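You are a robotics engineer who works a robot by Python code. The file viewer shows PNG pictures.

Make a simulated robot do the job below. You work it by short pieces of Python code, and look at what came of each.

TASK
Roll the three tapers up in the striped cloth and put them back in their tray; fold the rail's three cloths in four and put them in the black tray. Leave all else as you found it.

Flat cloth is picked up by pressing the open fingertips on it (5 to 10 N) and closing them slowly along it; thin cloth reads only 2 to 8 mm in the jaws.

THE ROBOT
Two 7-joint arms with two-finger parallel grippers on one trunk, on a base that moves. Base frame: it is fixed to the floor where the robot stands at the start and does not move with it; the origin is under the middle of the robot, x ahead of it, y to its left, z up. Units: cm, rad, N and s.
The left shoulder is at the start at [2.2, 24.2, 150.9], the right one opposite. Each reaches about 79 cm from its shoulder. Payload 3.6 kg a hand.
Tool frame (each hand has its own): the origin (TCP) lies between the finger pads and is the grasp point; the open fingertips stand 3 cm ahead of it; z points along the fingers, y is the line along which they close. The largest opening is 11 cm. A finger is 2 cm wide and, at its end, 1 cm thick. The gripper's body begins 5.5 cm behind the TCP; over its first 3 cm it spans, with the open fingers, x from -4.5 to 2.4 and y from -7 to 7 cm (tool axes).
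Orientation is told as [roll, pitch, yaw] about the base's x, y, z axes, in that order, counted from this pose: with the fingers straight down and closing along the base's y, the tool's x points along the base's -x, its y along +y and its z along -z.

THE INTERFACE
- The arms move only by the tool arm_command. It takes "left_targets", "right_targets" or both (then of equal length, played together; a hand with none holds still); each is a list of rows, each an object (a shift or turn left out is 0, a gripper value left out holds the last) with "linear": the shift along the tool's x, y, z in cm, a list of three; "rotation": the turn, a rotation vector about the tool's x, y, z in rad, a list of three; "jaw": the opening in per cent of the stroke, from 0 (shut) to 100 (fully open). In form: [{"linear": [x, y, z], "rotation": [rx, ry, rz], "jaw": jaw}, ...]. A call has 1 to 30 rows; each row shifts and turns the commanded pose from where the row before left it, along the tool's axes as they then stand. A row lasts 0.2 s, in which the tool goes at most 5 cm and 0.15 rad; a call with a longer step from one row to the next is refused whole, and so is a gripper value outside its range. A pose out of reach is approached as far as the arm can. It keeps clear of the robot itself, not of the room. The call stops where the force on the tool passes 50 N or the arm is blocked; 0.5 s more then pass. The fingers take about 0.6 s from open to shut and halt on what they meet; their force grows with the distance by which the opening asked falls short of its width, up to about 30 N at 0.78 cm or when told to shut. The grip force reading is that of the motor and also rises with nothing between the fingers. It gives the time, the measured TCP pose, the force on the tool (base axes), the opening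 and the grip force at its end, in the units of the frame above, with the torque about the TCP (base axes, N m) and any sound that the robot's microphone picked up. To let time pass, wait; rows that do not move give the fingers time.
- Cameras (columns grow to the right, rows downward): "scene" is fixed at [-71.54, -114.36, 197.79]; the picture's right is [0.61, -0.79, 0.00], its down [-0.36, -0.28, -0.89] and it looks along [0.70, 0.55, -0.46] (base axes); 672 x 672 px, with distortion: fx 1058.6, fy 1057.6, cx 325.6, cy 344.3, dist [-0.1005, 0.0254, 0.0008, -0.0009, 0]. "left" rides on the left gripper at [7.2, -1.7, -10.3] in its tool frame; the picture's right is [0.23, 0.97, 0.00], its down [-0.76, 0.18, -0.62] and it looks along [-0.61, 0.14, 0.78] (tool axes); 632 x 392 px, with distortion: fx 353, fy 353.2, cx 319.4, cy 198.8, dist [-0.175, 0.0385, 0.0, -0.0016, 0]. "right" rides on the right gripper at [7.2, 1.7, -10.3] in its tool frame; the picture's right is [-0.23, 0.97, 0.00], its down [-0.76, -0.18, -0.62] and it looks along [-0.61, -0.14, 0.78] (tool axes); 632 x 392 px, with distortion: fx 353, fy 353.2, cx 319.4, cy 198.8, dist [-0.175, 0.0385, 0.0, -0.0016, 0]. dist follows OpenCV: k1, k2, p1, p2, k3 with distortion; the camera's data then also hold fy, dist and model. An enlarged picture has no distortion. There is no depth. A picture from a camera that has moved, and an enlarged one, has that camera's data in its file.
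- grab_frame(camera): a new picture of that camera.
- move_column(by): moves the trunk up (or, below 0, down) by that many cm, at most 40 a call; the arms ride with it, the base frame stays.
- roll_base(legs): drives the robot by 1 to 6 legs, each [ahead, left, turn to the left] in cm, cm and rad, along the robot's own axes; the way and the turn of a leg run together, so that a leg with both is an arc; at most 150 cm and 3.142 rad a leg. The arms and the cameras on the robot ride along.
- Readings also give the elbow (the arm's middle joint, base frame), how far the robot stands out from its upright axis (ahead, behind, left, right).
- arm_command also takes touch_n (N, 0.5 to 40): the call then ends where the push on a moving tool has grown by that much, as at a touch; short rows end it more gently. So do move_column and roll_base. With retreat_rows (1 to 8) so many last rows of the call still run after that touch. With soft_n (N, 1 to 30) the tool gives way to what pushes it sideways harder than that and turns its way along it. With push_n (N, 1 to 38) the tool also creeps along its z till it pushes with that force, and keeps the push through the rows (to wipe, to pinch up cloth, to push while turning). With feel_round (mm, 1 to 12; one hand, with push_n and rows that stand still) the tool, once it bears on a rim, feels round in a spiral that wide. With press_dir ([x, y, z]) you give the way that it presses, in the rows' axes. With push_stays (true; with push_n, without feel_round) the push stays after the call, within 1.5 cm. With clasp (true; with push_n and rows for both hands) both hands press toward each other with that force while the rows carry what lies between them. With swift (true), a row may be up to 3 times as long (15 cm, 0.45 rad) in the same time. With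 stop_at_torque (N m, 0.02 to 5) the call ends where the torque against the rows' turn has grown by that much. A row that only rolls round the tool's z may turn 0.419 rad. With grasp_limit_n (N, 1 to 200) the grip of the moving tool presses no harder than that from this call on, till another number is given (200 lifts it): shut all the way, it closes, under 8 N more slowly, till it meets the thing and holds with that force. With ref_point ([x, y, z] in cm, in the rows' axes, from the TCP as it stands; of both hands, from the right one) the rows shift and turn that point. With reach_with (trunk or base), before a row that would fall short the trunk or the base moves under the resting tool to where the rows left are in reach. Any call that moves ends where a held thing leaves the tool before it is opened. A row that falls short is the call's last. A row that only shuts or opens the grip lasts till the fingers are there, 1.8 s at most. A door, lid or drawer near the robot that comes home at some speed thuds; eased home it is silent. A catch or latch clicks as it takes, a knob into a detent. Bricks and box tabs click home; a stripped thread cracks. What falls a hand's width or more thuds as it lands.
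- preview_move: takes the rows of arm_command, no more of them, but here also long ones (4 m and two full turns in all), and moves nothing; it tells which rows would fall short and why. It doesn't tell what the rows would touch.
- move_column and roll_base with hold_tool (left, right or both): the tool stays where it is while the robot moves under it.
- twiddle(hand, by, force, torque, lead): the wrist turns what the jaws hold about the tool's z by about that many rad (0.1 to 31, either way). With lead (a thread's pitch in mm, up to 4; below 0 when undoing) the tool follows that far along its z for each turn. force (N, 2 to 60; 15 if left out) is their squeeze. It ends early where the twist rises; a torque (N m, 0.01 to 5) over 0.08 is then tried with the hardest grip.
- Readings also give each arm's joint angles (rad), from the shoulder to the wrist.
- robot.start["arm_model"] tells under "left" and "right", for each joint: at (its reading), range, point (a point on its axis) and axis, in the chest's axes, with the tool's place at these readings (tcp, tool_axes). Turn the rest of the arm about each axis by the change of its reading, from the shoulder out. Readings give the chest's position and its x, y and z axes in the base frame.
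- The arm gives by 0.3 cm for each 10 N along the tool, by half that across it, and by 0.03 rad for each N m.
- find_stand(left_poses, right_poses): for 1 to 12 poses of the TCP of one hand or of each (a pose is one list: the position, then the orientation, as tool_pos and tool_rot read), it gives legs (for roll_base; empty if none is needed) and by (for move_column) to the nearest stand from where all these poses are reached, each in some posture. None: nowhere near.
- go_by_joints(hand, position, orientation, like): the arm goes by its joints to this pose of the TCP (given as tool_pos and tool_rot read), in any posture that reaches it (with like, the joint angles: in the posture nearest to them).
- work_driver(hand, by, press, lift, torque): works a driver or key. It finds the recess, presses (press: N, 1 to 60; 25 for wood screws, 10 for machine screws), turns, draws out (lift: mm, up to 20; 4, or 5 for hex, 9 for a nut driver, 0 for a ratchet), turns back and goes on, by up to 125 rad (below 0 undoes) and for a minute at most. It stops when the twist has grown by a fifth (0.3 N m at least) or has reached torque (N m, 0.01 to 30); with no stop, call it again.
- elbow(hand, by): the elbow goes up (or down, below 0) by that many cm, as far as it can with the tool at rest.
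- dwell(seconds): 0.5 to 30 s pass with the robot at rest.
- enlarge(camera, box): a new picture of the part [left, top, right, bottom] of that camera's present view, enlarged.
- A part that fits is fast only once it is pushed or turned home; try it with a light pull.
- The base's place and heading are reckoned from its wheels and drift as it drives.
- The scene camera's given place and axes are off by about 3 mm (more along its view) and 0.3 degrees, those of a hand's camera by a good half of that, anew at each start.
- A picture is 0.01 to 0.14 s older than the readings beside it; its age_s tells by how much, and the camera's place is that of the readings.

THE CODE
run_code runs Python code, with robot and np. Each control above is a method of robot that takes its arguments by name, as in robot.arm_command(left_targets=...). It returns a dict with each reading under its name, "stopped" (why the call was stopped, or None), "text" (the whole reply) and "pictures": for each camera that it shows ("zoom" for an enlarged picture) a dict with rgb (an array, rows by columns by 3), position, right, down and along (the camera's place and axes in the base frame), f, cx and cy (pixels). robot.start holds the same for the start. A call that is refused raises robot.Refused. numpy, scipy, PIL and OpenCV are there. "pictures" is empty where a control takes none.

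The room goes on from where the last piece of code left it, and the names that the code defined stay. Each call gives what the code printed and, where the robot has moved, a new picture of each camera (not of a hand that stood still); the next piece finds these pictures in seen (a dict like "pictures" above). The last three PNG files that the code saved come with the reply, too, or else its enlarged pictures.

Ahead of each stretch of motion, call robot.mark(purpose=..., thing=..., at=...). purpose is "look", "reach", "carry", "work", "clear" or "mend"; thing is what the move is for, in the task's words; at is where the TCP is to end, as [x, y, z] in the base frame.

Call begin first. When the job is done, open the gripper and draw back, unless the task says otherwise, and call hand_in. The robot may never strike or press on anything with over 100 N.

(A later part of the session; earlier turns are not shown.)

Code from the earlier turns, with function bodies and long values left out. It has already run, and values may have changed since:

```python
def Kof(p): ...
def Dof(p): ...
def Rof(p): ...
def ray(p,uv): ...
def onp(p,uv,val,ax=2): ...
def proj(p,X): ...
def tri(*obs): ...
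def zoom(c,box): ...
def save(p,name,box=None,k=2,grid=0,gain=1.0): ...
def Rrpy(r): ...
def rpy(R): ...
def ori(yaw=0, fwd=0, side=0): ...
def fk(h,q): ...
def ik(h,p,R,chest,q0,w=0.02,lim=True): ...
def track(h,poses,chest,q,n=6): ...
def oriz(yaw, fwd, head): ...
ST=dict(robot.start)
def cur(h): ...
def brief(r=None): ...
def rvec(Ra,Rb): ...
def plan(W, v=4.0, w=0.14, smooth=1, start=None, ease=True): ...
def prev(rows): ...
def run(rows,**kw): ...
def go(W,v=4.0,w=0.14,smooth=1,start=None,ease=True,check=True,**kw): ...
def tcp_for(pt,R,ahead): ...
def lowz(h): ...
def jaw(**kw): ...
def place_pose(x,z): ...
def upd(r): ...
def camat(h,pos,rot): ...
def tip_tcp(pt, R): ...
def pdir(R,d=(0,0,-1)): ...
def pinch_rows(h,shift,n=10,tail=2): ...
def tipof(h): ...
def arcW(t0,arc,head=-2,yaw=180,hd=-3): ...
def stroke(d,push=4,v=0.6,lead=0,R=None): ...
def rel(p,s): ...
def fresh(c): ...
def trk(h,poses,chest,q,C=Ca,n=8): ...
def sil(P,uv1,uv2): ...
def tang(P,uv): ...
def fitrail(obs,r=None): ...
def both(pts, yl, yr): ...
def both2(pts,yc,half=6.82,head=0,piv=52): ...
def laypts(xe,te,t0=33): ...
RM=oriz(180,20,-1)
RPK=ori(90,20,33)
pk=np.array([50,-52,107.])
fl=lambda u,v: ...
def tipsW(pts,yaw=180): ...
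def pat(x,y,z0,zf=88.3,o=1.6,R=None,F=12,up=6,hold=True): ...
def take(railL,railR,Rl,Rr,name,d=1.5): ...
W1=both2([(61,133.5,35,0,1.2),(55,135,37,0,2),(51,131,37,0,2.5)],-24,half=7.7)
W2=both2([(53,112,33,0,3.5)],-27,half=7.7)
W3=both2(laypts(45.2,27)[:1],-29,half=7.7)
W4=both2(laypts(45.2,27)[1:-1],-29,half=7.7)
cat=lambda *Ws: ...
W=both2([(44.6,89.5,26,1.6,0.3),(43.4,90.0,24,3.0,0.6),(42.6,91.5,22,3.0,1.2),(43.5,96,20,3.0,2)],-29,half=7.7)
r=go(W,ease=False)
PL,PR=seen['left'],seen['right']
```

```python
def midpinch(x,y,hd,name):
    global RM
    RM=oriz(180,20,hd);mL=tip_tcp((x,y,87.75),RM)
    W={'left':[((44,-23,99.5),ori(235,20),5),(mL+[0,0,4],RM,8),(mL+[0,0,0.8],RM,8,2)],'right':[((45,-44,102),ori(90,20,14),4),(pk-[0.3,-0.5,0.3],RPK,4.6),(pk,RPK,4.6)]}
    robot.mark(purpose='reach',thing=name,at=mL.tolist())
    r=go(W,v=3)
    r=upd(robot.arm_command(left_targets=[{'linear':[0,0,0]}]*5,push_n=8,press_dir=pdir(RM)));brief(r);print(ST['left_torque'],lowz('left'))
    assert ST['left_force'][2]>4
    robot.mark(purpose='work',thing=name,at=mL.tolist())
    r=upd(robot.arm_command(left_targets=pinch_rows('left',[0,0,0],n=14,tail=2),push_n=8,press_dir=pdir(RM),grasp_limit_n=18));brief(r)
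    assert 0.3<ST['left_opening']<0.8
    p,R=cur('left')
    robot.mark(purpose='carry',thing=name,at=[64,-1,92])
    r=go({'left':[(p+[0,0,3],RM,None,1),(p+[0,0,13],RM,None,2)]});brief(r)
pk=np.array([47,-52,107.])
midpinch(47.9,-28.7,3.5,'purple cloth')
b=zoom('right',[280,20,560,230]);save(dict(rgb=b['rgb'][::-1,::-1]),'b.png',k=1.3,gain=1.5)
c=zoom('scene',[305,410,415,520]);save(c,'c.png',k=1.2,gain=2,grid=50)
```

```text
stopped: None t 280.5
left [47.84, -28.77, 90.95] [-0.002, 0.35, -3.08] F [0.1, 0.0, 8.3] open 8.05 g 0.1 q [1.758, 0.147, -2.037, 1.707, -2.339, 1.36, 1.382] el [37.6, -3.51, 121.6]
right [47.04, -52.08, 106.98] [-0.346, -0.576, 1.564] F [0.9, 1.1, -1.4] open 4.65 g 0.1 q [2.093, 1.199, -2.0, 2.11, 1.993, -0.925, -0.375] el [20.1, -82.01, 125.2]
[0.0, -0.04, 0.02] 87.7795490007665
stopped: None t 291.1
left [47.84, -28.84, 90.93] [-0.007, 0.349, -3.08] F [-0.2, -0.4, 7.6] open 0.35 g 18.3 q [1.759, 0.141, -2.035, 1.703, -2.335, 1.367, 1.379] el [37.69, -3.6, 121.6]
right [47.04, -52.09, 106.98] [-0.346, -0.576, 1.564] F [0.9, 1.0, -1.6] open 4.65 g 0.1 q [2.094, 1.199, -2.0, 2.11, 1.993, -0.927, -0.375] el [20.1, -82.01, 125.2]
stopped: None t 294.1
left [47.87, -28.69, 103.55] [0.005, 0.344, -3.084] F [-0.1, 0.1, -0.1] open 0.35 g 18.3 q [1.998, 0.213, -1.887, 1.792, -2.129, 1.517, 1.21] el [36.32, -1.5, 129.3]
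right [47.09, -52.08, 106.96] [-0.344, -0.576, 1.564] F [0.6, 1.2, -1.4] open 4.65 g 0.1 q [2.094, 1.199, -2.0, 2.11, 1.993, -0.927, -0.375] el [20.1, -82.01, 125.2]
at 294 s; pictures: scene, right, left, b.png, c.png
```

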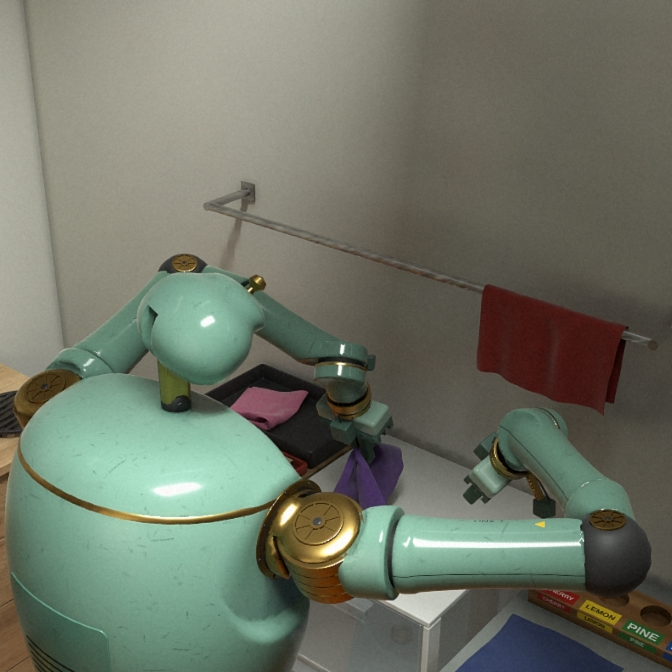

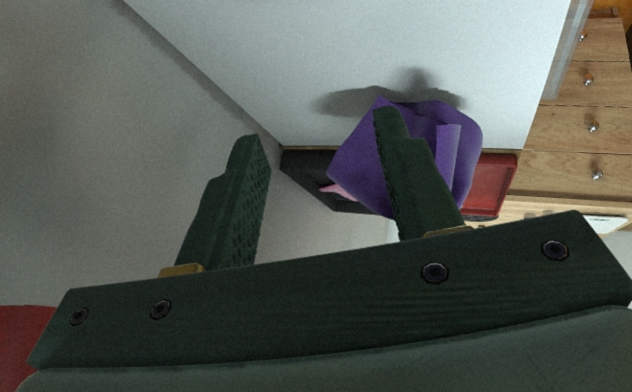

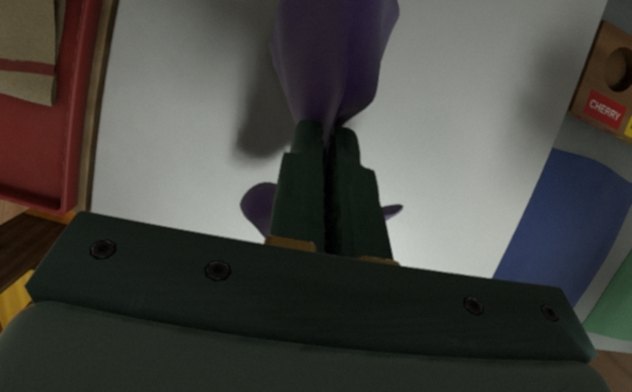

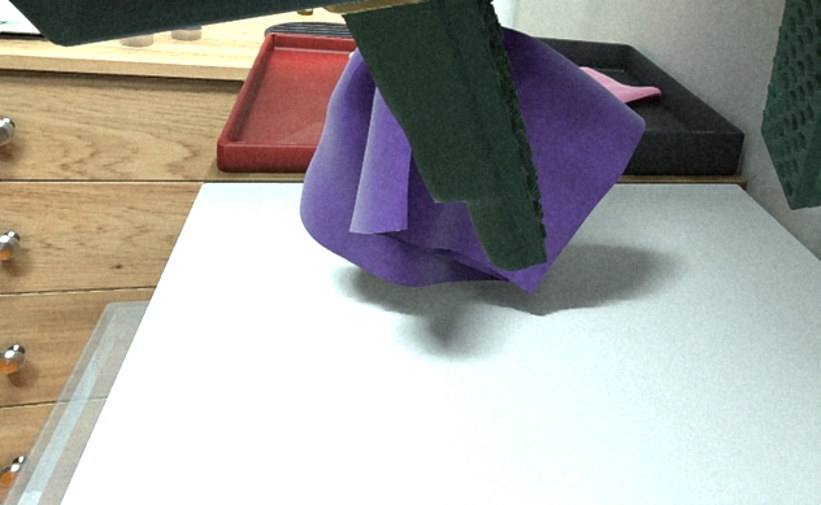

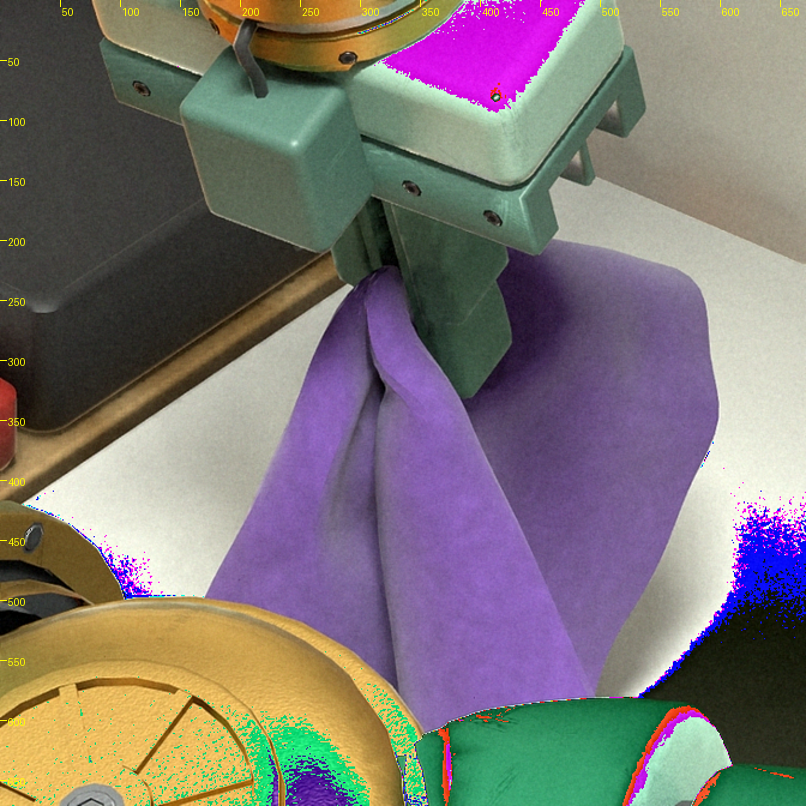

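```python
LD=[(56,-25,101.5,21,-4,None,2.5),(63,-20,100.5,22,-12,None,2.2),(64.3,-16,98.6,22,-20,None,1.6),(64.3,-11.5,97.2,22,-26,None,1.4),(64.3,-7.5,95.6,22,-29,None,1.2),(64.3,-4,92.8,22,-31,None,1.1),(64.3,-1.0,90.1,22,-32,None,1.0)]
W={'left':tipsW(LD)};print(prev(plan(W)))
r=go(W);brief(r)
c=zoom('scene',[240,340,400,480]);save(c,'c.png',k=1.2,gain=2.2,grid=50)
b=zoom('right',[260,110,440,230]);save(dict(rgb=b['rgb'][::-1,::-1]),'b.png',k=1.3,gain=1.8)
```

```text
every row is in reach
stopped: None t 300.2
left [63.19, 0.62, 92.48] [0.588, 0.326, -2.932] F [0.2, -0.2, 0.4] open 0.35 g 18.5 q [1.424, 0.834, -1.553, 1.143, -1.419, 0.956, -0.082] el [28.6, 15.7, 114.68]
right [47.1, -52.06, 106.96] [-0.344, -0.576, 1.564] F [1.3, 1.5, -1.0] open 4.65 g 0.1 q [2.096, 1.199, -1.998, 2.11, 1.995, -0.929, -0.374] el [20.08, -82.0, 125.1]
at 300 s; pictures: scene, left, c.png, b.png
```

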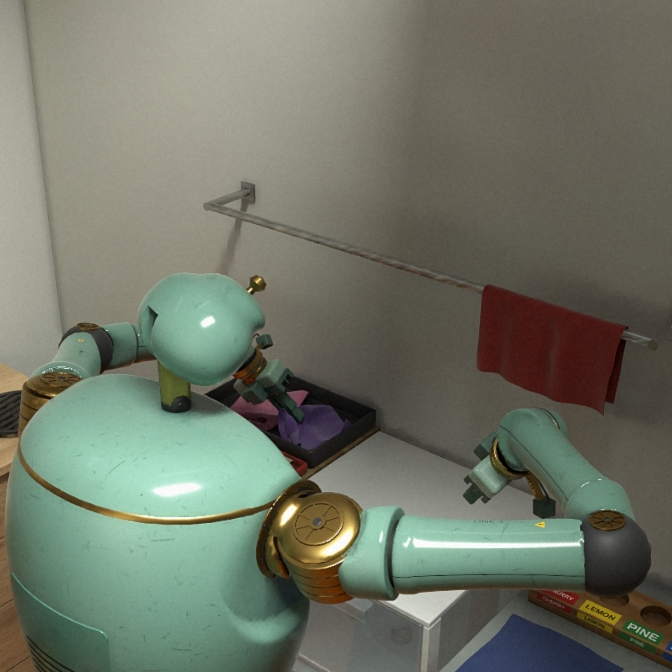

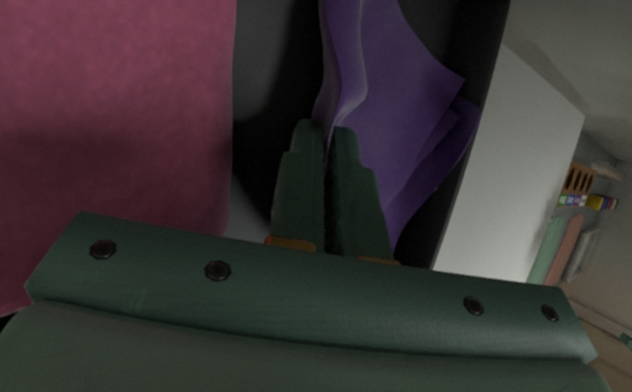

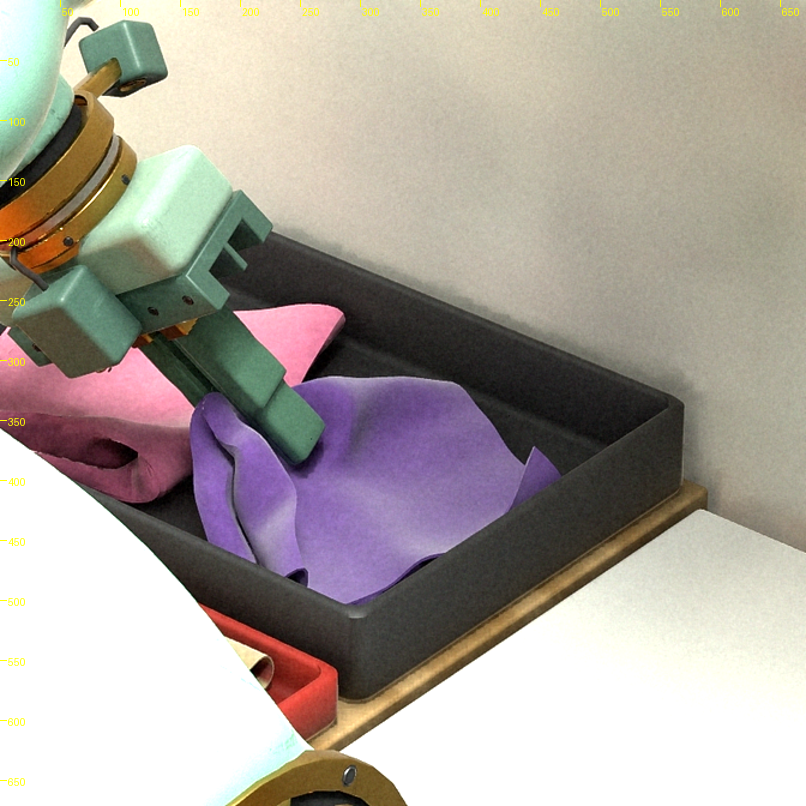

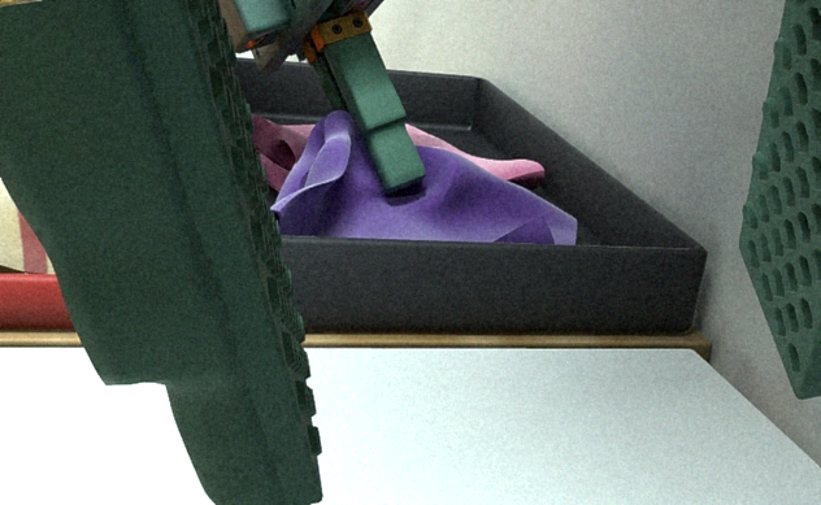

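```python
robot.mark(purpose='mend',thing='purple cloth',at=[49,-29,103])
LD=[(64.3,-3,94,22,-26,None,1.5),(63.5,-6,103,22,-12,None,2.2),(56,-20,104,26,-3,None,3),(50.5,-29,102,32,0,None,2)]
r=go({'left':tipsW(LD)},smooth=2);brief(r)
b=zoom('right',[280,20,560,230]);save(dict(rgb=b['rgb'][::-1,::-1]),'b.png',k=1.3,gain=1.5)
c=zoom('scene',[305,410,415,520]);save(c,'c.png',k=1.2,gain=1.9,grid=50)
```

```text
stopped: None t 304.7
left [48.93, -29.1, 104.73] [0.002, 0.56, -3.142] F [-0.2, 0.0, 0.0] open 0.35 g 18.2 q [1.995, 0.216, -1.883, 1.888, -2.4, 1.559, 1.297] el [36.3, -1.4, 129.28]
right [47.09, -52.09, 106.96] [-0.344, -0.576, 1.564] F [0.7, 0.8, -1.5] open 4.65 g 0.2 q [2.094, 1.199, -2.0, 2.11, 1.993, -0.925, -0.375] el [20.1, -82.0, 125.2]
at 305 s; pictures: scene, left, b.png, c.png
```

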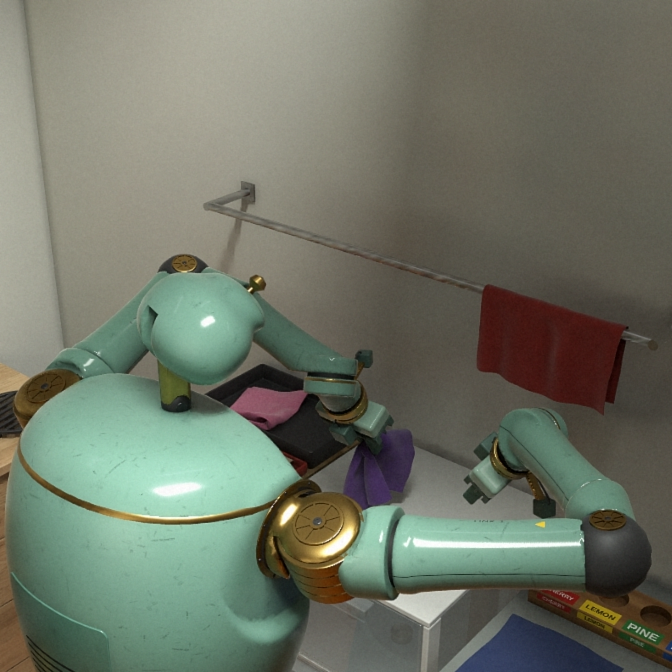

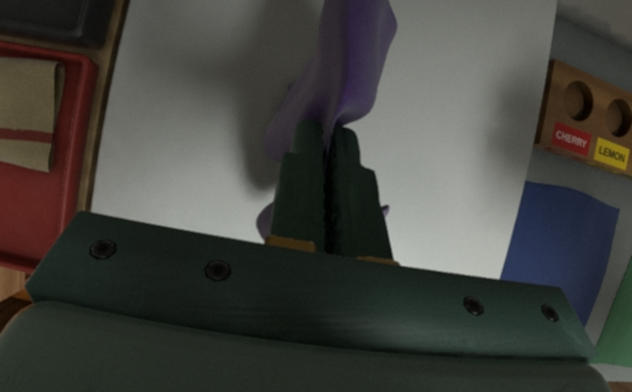

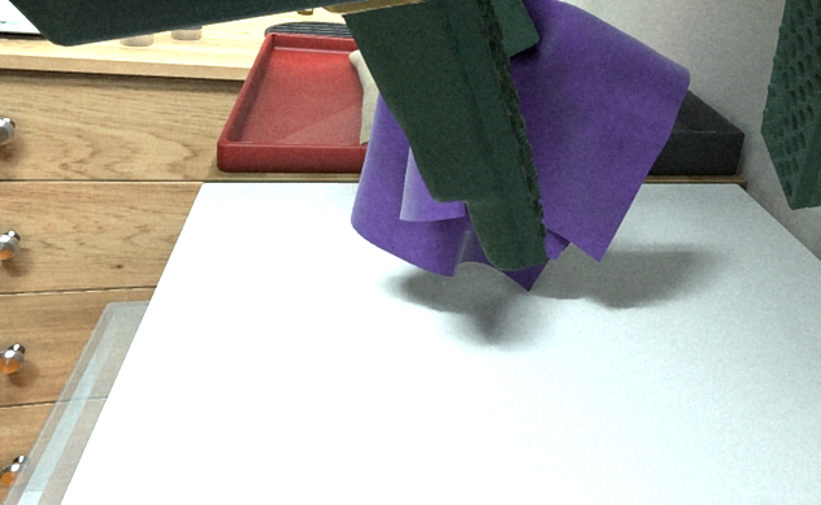

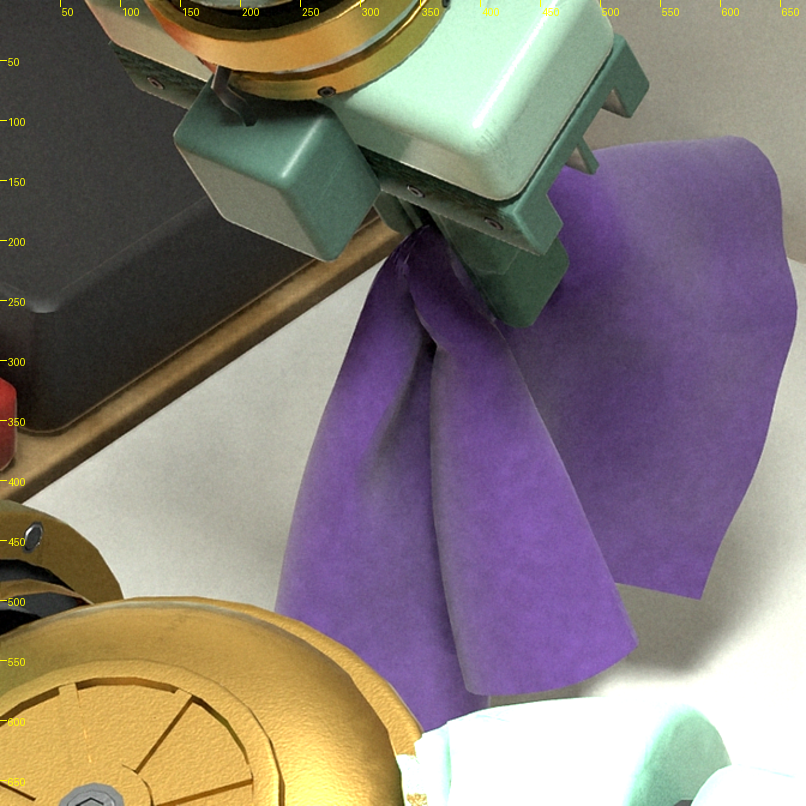

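```python
fl=lambda u,v:(632-u/1.3,389-v/1.3)
PL=seen['left']
print('lobe tip',*tri((c,(530,535)),(PL,(389,209))))
for u in [(400,220),(465,216)]: print(u,'vs lobe tip',*tri((c,(530,535)),(b,fl(*u))),'vs lobe near',*tri((c,(392,575)),(b,fl(*u))))
print('far right corner',*tri((c,(583,499)),(b,fl(600,261))))
print('fold far end',*tri((c,(615,115)),(b,fl(688,70))))
print('left lobe',*tri((PL,(258,225)),(b,fl(352,222))))
print('lowest',onp(b,fl(529,291),-27,1),onp(b,fl(529,291),-29,1),onp(b,fl(453,276),-25,1))
print(tipof('left'))
a=zoom('left',[220,60,440,260]);save(a,'a.png',k=1.3,gain=2.2,grid=50)
c2=zoom('scene',[330,440,420,515]);save(c2,'c.png',k=1.2,gain=1.9,grid=50)
```

```text
lobe tip [ 47.78 -35.11  96.17] [0.24, 0.24]
(400, 220) vs lobe tip [ 44.49 -37.63  98.37] [0.66, 0.66] vs lobe near [ 44.73 -33.04  95.51] [0.18, 0.18]
(465, 216) vs lobe tip [ 46.84 -36.02  97.04] [0.1, 0.1] vs lobe near [ 47.49 -31.1   93.92] [0.5, 0.5]
far right corner [ 54.03 -32.99  92.85] [0.14, 0.14]
fold far end [ 58.51 -30.45 102.09] [0.4, 0.4]
left lobe [ 43.66 -26.92  91.97] [0.71, 0.71]
lowest [ 52.41 -27.    87.48] [ 51.82 -29.    88.78] [ 48.48 -25.    87.55]
[ 49.68 -29.11 101.66]
at 306 s; pictures: a.png, c.png
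```

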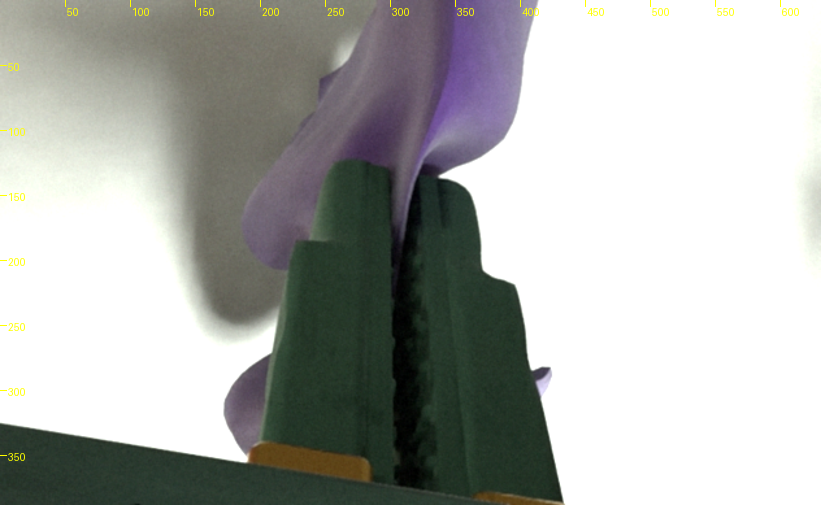

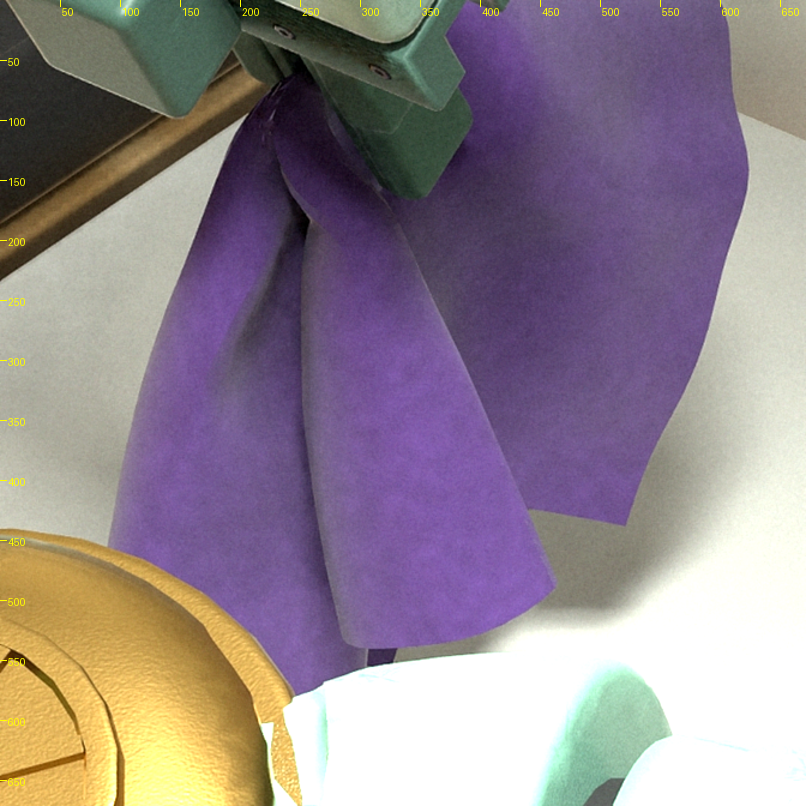

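```python
LD=[(50.5,-29.3,100.8,32,0,None,1.0),(51,-32,99,32,2,None,1.0),(51.5,-36,96.8,32,3,None,1.0)]
r=go({'left':tipsW(LD),'right':[(pk+[0,-1,0],RPK),(pk+[0,-3,-1],RPK),(pk+[-2,-6,-2],RPK)]});brief(r)
b=zoom('right',[230,0,530,200]);save(dict(rgb=b['rgb'][::-1,::-1]),'b.png',k=1.3,gain=1.5)
c=zoom('scene',[330,430,440,540]);save(c,'c.png',k=1.2,gain=1.9,grid=50)
```

```text
stopped: None t 308.4
left [49.91, -36.07, 99.33] [-0.058, 0.554, 3.11] F [-0.4, 0.4, 0.4] open 0.35 g 18.1 q [1.871, -0.051, -1.929, 1.597, -2.428, 1.553, 1.288] el [37.1, -9.71, 125.31]
right [45.01, -57.99, 104.99] [-0.344, -0.579, 1.574] F [0.5, 1.2, -1.1] open 4.65 g 0.1 q [2.044, 1.396, -1.984, 2.108, 2.084, -0.991, -0.6] el [14.9, -84.2, 122.62]
at 309 s; pictures: scene, right, left, b.png, c.png
```

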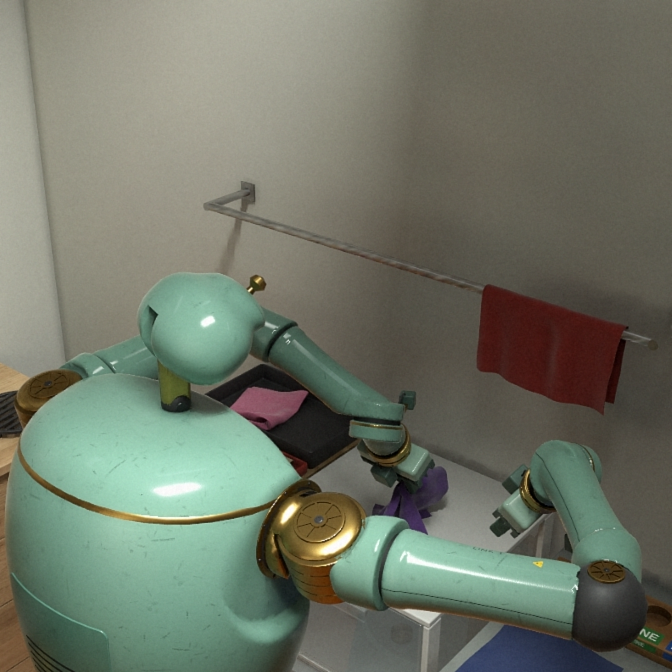

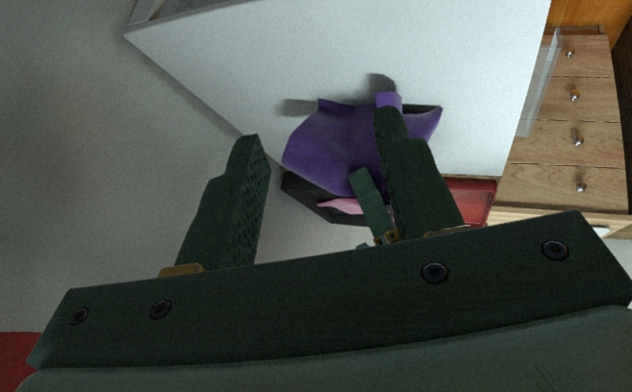

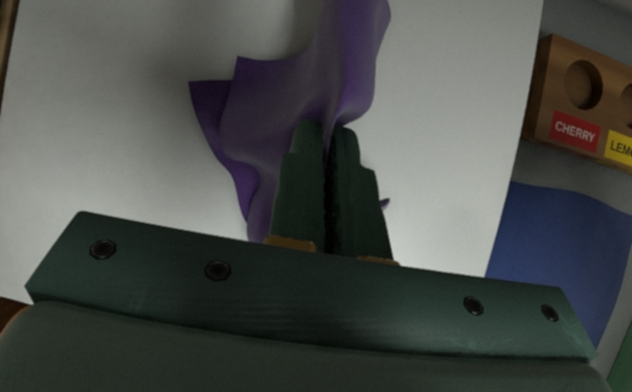

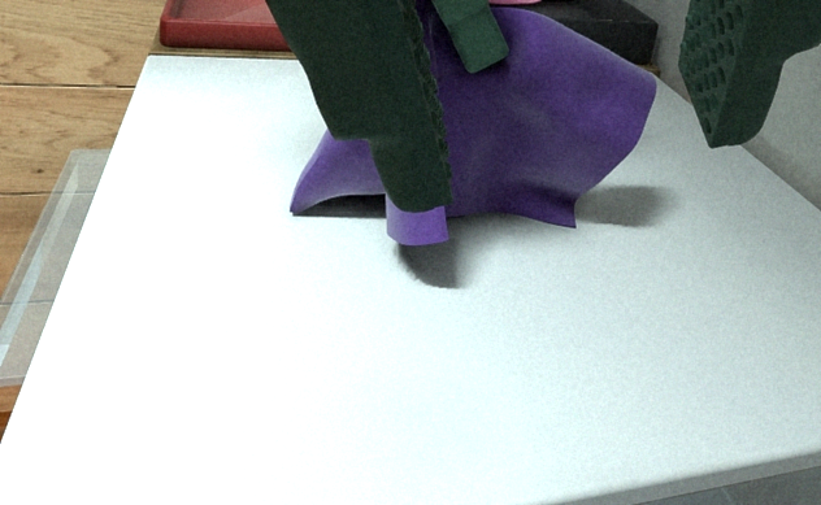

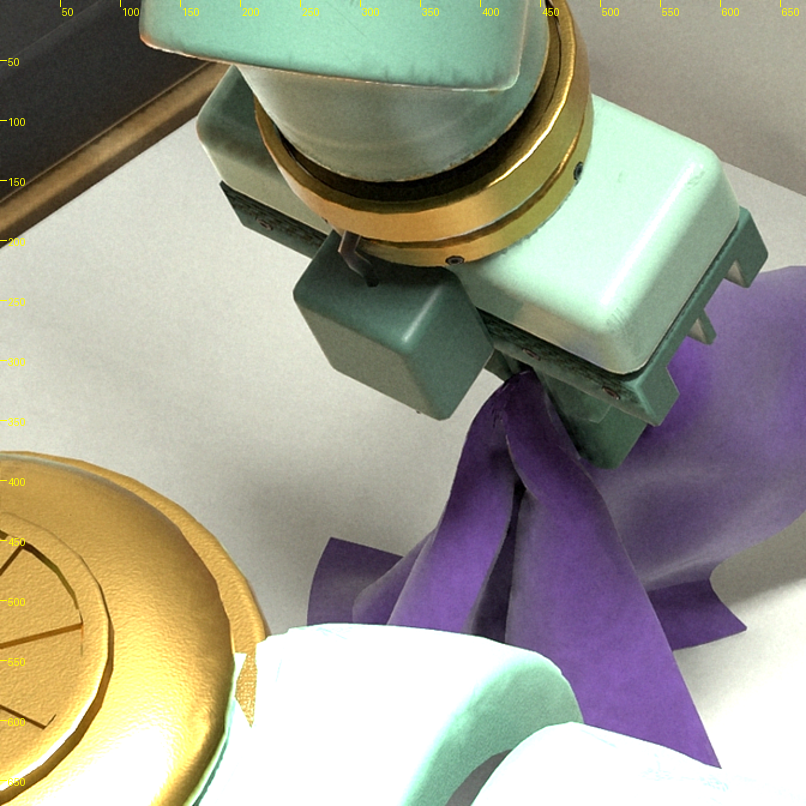

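```python
print('far right corner',*tri((c,(622,523)),(b,fl(577,227))),onp(b,fl(577,227),87.8))
print('bend',*tri((c,(592,485)),(b,fl(575,201))))
print('near-left',onp(b,fl(292,213),87.8),'lobe',onp(b,fl(447,240),91.3))
PL=seen['left'];print(onp(PL,(189,82),87.8),onp(PL,(238,57),88.5),onp(PL,(388,202),91.3))
```

```text
far right corner [ 55.64 -38.53  89.25] [0.24, 0.24] [ 56.5  -36.65  87.8 ]
bend [ 55.89 -37.33  89.92] [0.2, 0.2]
near-left [ 42.73 -33.63  87.8 ] lobe [ 47.97 -42.27  91.3 ]
[ 54.32 -27.09  87.8 ] [ 56.4 -30.2  88.5] [ 49.07 -41.11  91.3 ]
at 309 s; pictures: none, as the robot has not moved
```

```python
LD=[(51.5,-34.5,95.9,31,1,None,0.7),(51.3,-33.3,93.8,28,0,None,0.7),(51,-33.2,91.5,24,0,None,0.7)]
r=go({'left':tipsW(LD)});brief(r)
b=zoom('right',[230,0,530,200]);save(dict(rgb=b['rgb'][::-1,::-1]),'b.png',k=1.3,gain=1.5)
```

```text
stopped: None t 311.5
left [49.81, -33.23, 94.2] [0.0, 0.426, -3.137] F [-0.2, -0.2, 0.4] open 0.35 g 18.1 q [1.749, 0.056, -1.932, 1.602, -2.402, 1.454, 1.269] el [37.69, -6.39, 121.6]
right [45.02, -58.0, 104.99] [-0.344, -0.579, 1.574] F [0.5, 1.2, -1.5] open 4.65 g 0.1 q [2.044, 1.396, -1.984, 2.108, 2.084, -0.993, -0.599] el [14.9, -84.2, 122.62]
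at 312 s; pictures: scene, left, b.png
```

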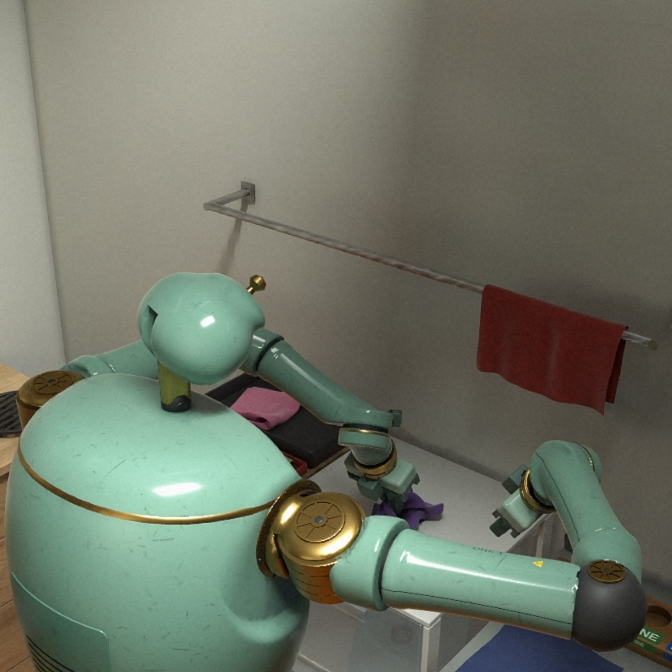

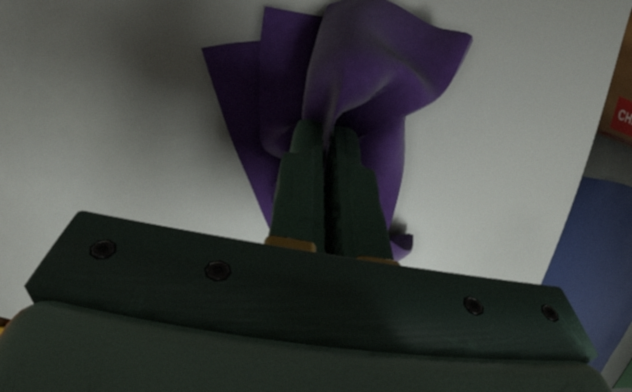

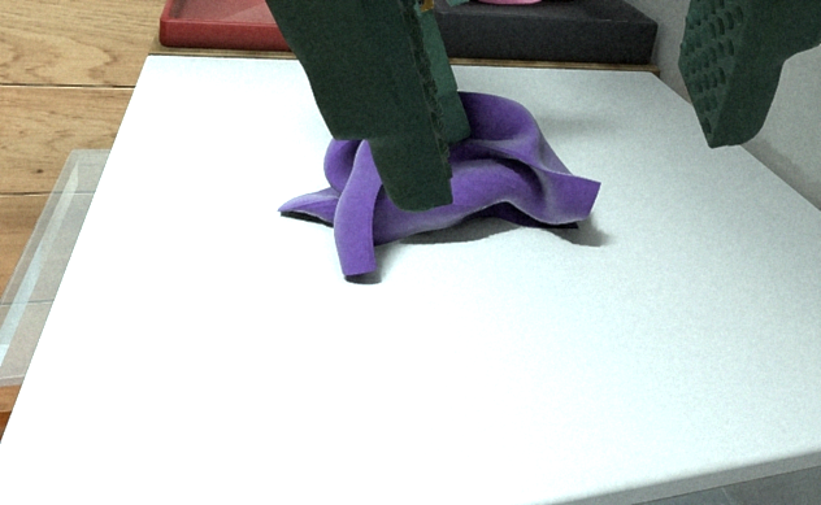

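```python
LD=[(52,-33.2,91.0,24,0,0,0.7),(52.5,-33.2,91.2,24,0,2.5,0.25),(52,-33.2,94,24,0,3.5,1.2),(47,-33,99,30,0,5,2.5)]
r=go({'left':tipsW(LD)},ease=False);brief(r)
a=zoom('left',[140,0,520,250]);save(a,'a.png',k=1.4,gain=2.0,grid=50)
b=zoom('right',[260,30,480,170]);save(dict(rgb=b['rgb'][::-1,::-1]),'b.png',k=1.3,gain=1.5)
c=zoom('scene',[360,470,460,550]);save(c,'c.png',k=1.2,gain=1.9,grid=50)
```

```text
stopped: None t 313.8
left [45.4, -32.91, 101.67] [-0.002, 0.518, 3.138] F [0.2, -0.3, 0.1] open 4.97 g 0.0 q [1.932, 0.089, -1.881, 1.873, -2.429, 1.607, 1.384] el [37.1, -5.38, 127.4]
right [44.99, -58.0, 104.99] [-0.344, -0.579, 1.574] F [0.4, 1.3, -1.4] open 4.65 g 0.1 q [2.044, 1.396, -1.984, 2.108, 2.084, -0.991, -0.599] el [14.9, -84.2, 122.62]
at 314 s; pictures: scene, left, a.png, b.png, c.png
```

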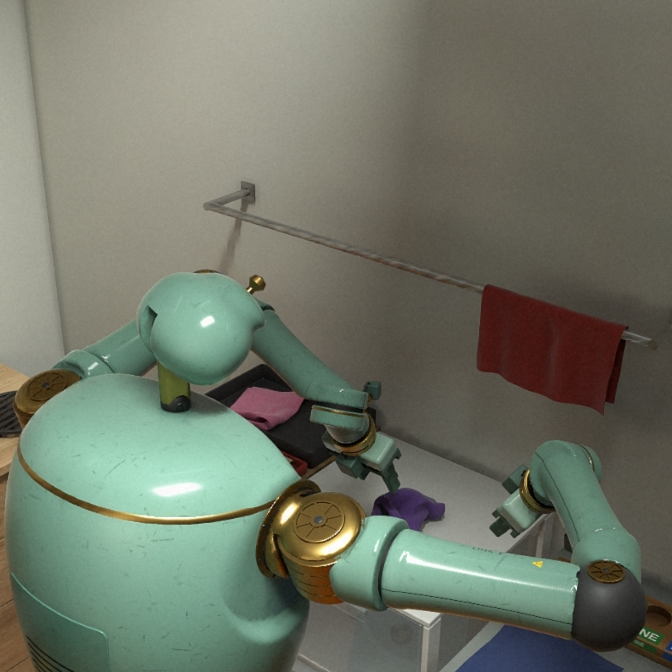

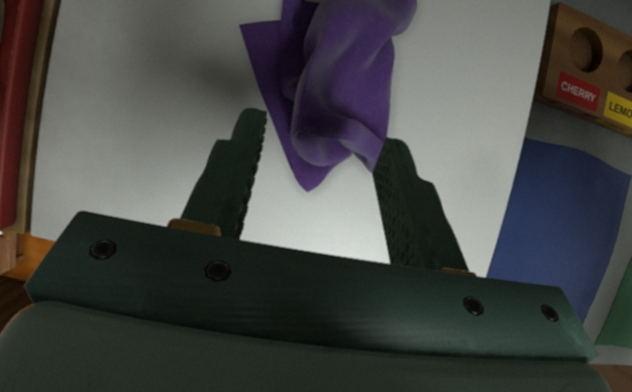

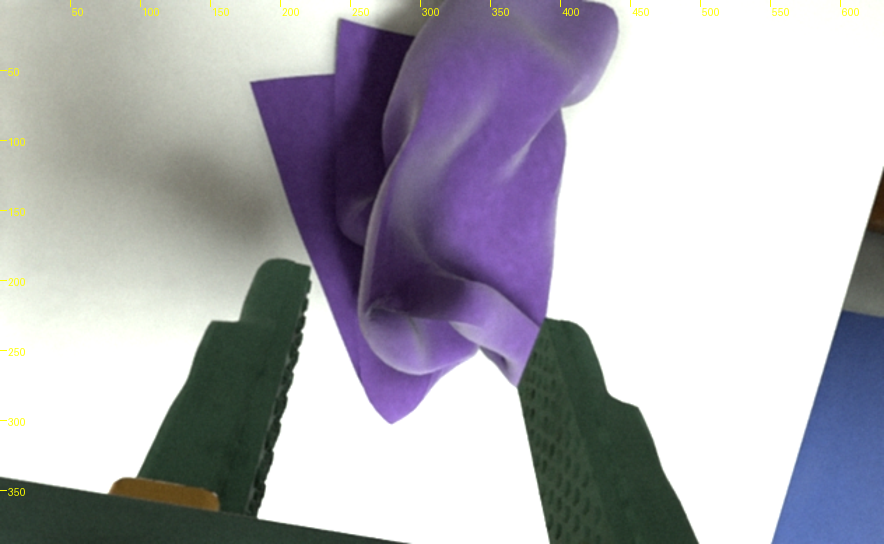

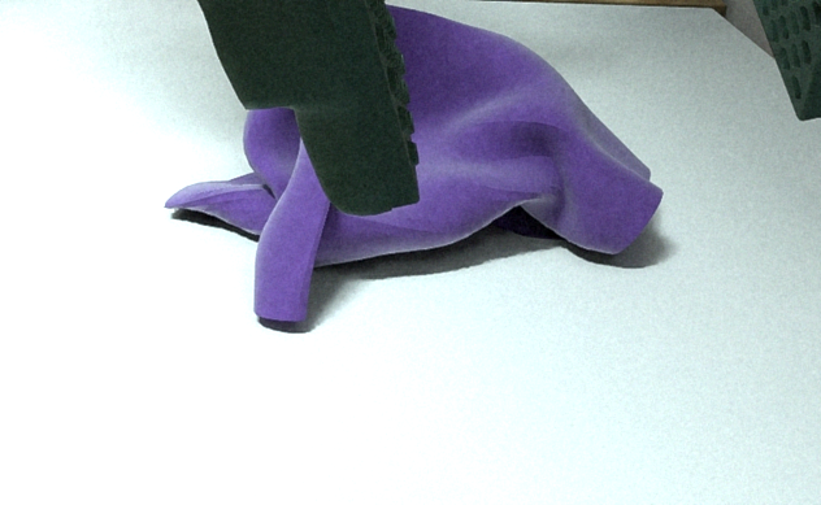

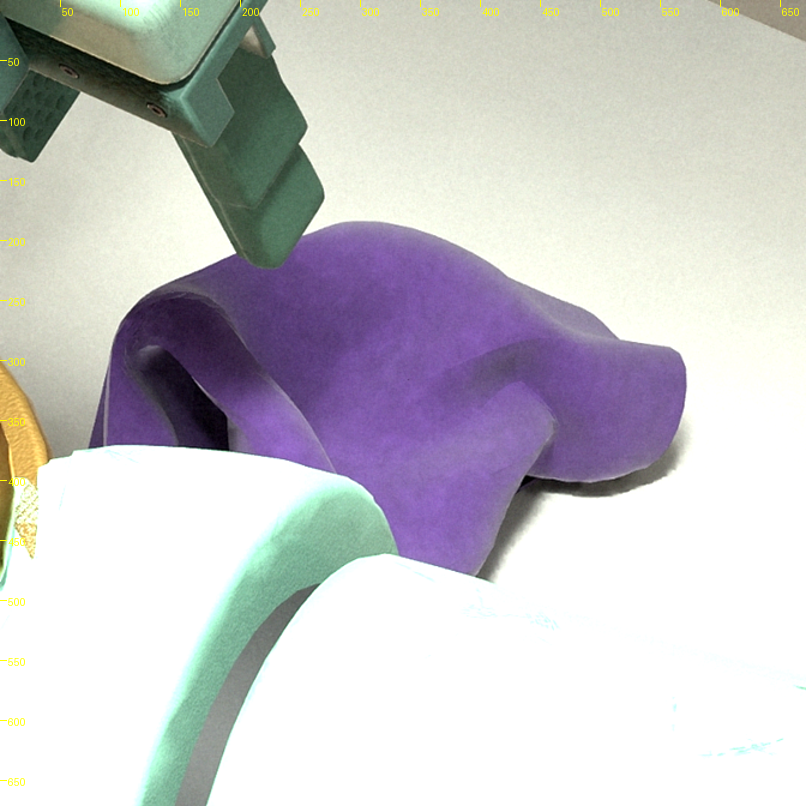

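```python
K,e=tri((a,(279,301)),(b,fl(166,206)));print('corner',K,e)
print('right ridge corner',*tri((a,(370,272)),(b,fl(256,316))))
print('heap near bulge',*tri((a,(300,266)),(b,fl(245,140))))
for uv,z in [((300,283),88.6),((318,262),88.6),((340,250),88.6),((255,268),87.9),((230,205),87.9),((180,60),87.8),((258,225),91),((270,255),91)]: print(uv,onp(a,uv,z))
```

```text
corner [ 42.81 -33.84  88.22] [0.6, 0.6]
right ridge corner [ 45.22 -38.67  87.28] [0.62, 0.62]
heap near bulge [ 45.01 -34.25  90.74] [0.57, 0.57]
(300, 283) [ 44.6  -34.79  88.6 ]
(318, 262) [ 45.87 -35.51  88.6 ]
(340, 250) [ 46.71 -36.54  88.6 ]
(255, 268) [ 44.89 -32.34  87.9 ]
(230, 205) [ 47.87 -30.46  87.9 ]
(180, 60) [ 54.3  -26.83  87.8 ]
(258, 225) [ 47.09 -31.98  91.  ]
(270, 255) [ 45.83 -32.79  91.  ]
at 314 s; pictures: none, as the robot has not moved
```

```python
print(onp(a,(279,301),88.2))
RK_=oriz(180,26,-22);kL=tip_tcp((44.2,-33.75,87.6),RK_)
robot.mark(purpose='mend',thing='purple cloth',at=kL.tolist())
r=go({'left':[(kL+[-1.6,0.6,4],RK_,3.6),(kL+[-0.2,0,0.7],RK_,3.6,1.5)]},v=2.5)
r=upd(robot.arm_command(left_targets=[{'linear':[0,0,0]}]*4,push_n=5,press_dir=pdir(RK_)));brief(r);print(ST['left_torque'],lowz('left'))
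a=zoom('left',[200,20,460,220]);save(a,'a.png',k=1.2,gain=2.0,grid=50)
```

```text
[ 43.4  -33.91  88.2 ]
stopped: None t 316.7
left [43.71, -33.66, 90.9] [-0.002, 0.457, 2.763] F [0.9, -1.0, 3.8] open 3.57 g 0.0 q [1.71, 0.117, -2.016, 1.852, -2.555, 1.299, 1.232] el [37.71, -4.4, 120.3]
right [45.01, -57.99, 105.01] [-0.344, -0.579, 1.574] F [1.0, 1.1, -1.4] open 4.65 g 0.0 q [2.042, 1.395, -1.984, 2.108, 2.082, -0.99, -0.6] el [14.9, -84.21, 122.7]
[0.12, 0.02, 0.01] 87.7616081007124
at 317 s; pictures: scene, left, a.png
```

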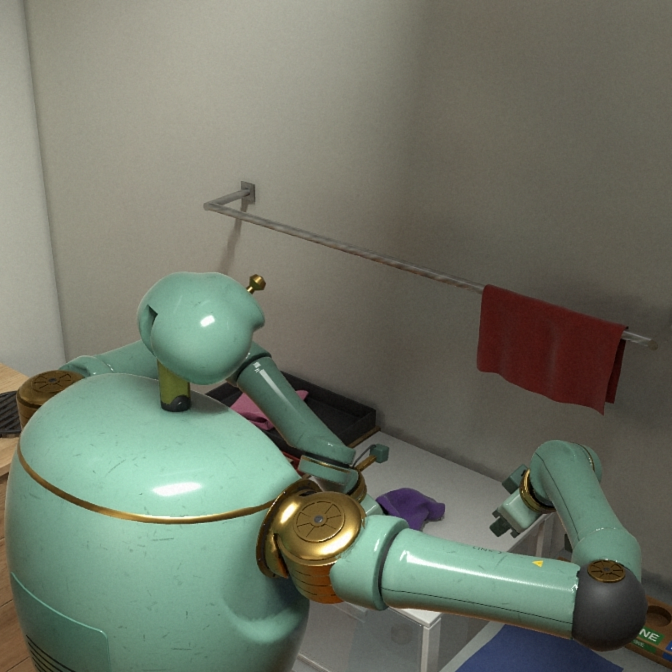

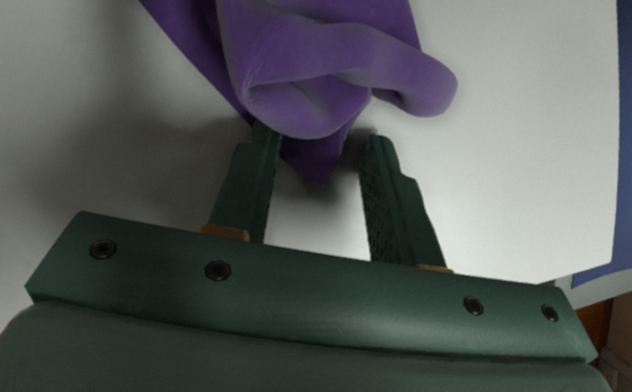

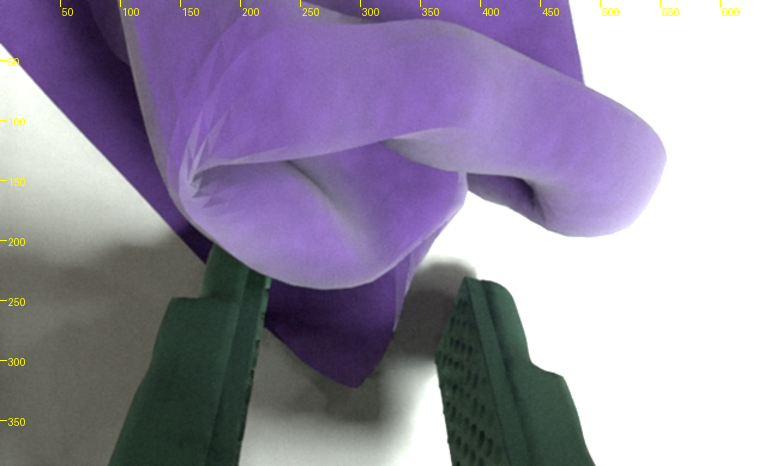

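```python
r=upd(robot.arm_command(left_targets=pinch_rows('left',[0,0,0],n=7,tail=2),push_n=5,press_dir=pdir(RK_),grasp_limit_n=22));brief(r)
assert ST['left_opening']>0.19
p,R=cur('left')
RH=oriz(180,22,-88)
hp=np.array([49,-24,119.5])-RH[:,2]*3
r=go({'left':[(p+[0.5,0.5,3],RK_,None,1.2),((47,-29,106),oriz(180,24,-55),None,2.5),(hp,RH,None,2.5)]});brief(r)
c=zoom('scene',[260,330,460,530]);save(c,'c.png',k=1.2,gain=1.7,grid=50)
```

```text
stopped: None t 318.6
left [43.66, -33.69, 90.89] [-0.002, 0.459, 2.756] F [-0.4, 0.2, 4.0] open 1.12 g 17.7 q [1.71, 0.117, -2.016, 1.854, -2.559, 1.297, 1.229] el [37.69, -4.39, 120.21]
right [44.99, -57.98, 105.01] [-0.344, -0.579, 1.574] F [1.0, 1.0, -1.5] open 4.65 g 0.0 q [2.042, 1.395, -1.986, 2.108, 2.082, -0.99, -0.6] el [14.9, -84.21, 122.7]
stopped: None t 322.2
left [49.16, -22.75, 122.19] [0.005, 0.387, 1.613] F [0.0, -0.5, -0.4] open 0.28 g 17.7 q [2.208, 0.503, -1.709, 1.52, -1.426, 1.642, -1.021] el [31.63, 7.08, 134.7]
right [45.02, -57.97, 105.0] [-0.344, -0.579, 1.574] F [0.7, 1.2, -1.2] open 4.65 g 0.0 q [2.044, 1.396, -1.984, 2.108, 2.084, -0.991, -0.599] el [14.9, -84.21, 122.61]
at 322 s; pictures: scene, left, c.png
```

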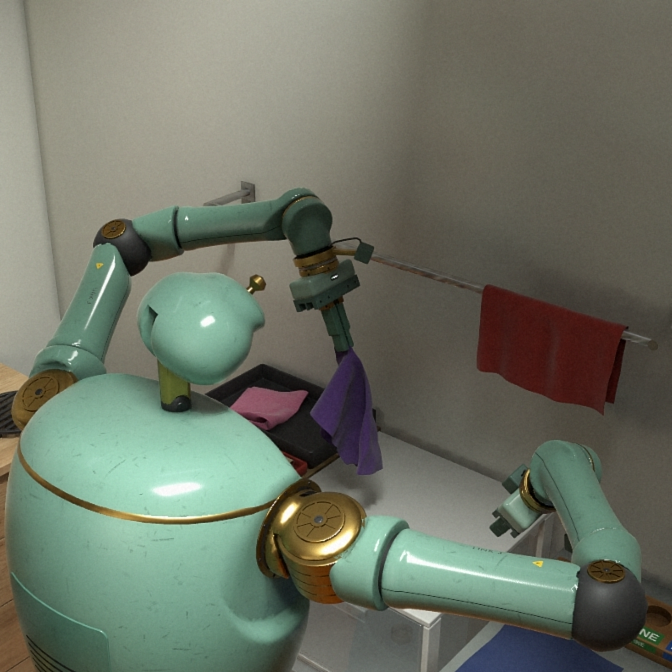

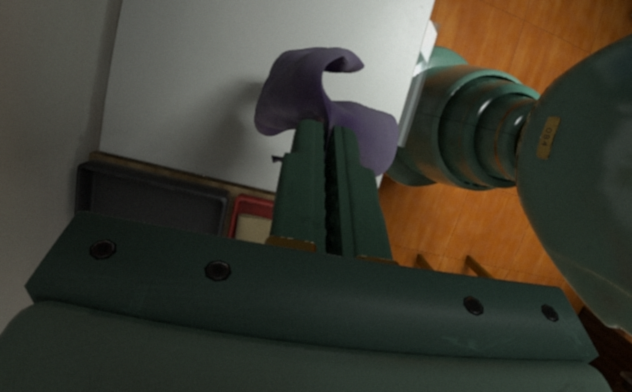

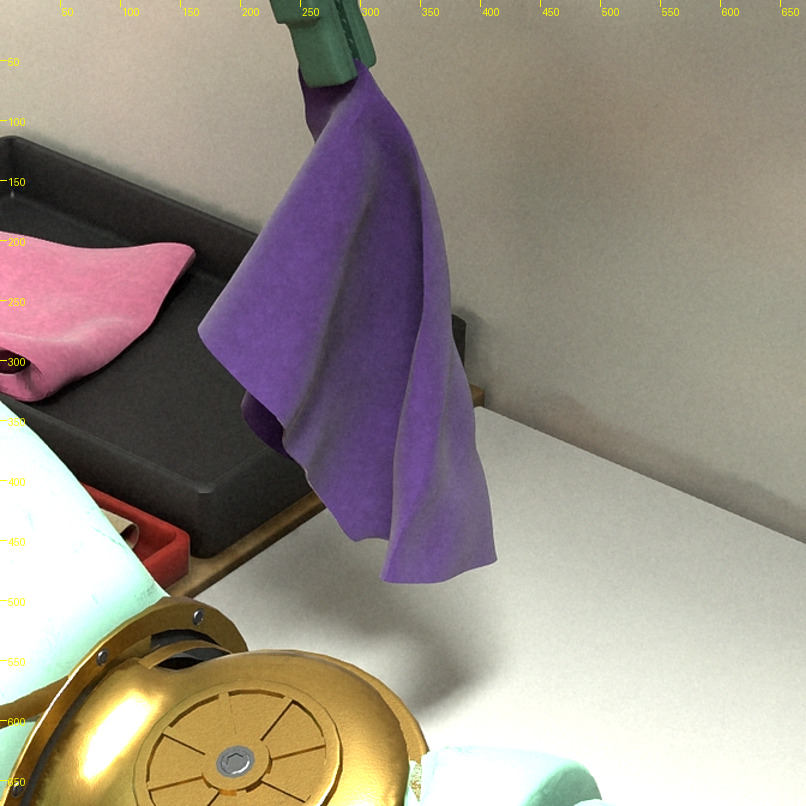

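```python
a=zoom('left',[230,20,430,190]);save(a,'a.png',k=1.3,gain=2.0,grid=50)
PR=fresh('right');save(dict(rgb=PR['rgb'][::-1,::-1]),'b.png',k=1.3,gain=1.6)
c2=zoom('scene',[325,400,405,485]);save(c2,'c.png',k=1.2,gain=2.0,grid=50)
```

```text
at 325 s; pictures: a.png, b.png, c.png
```

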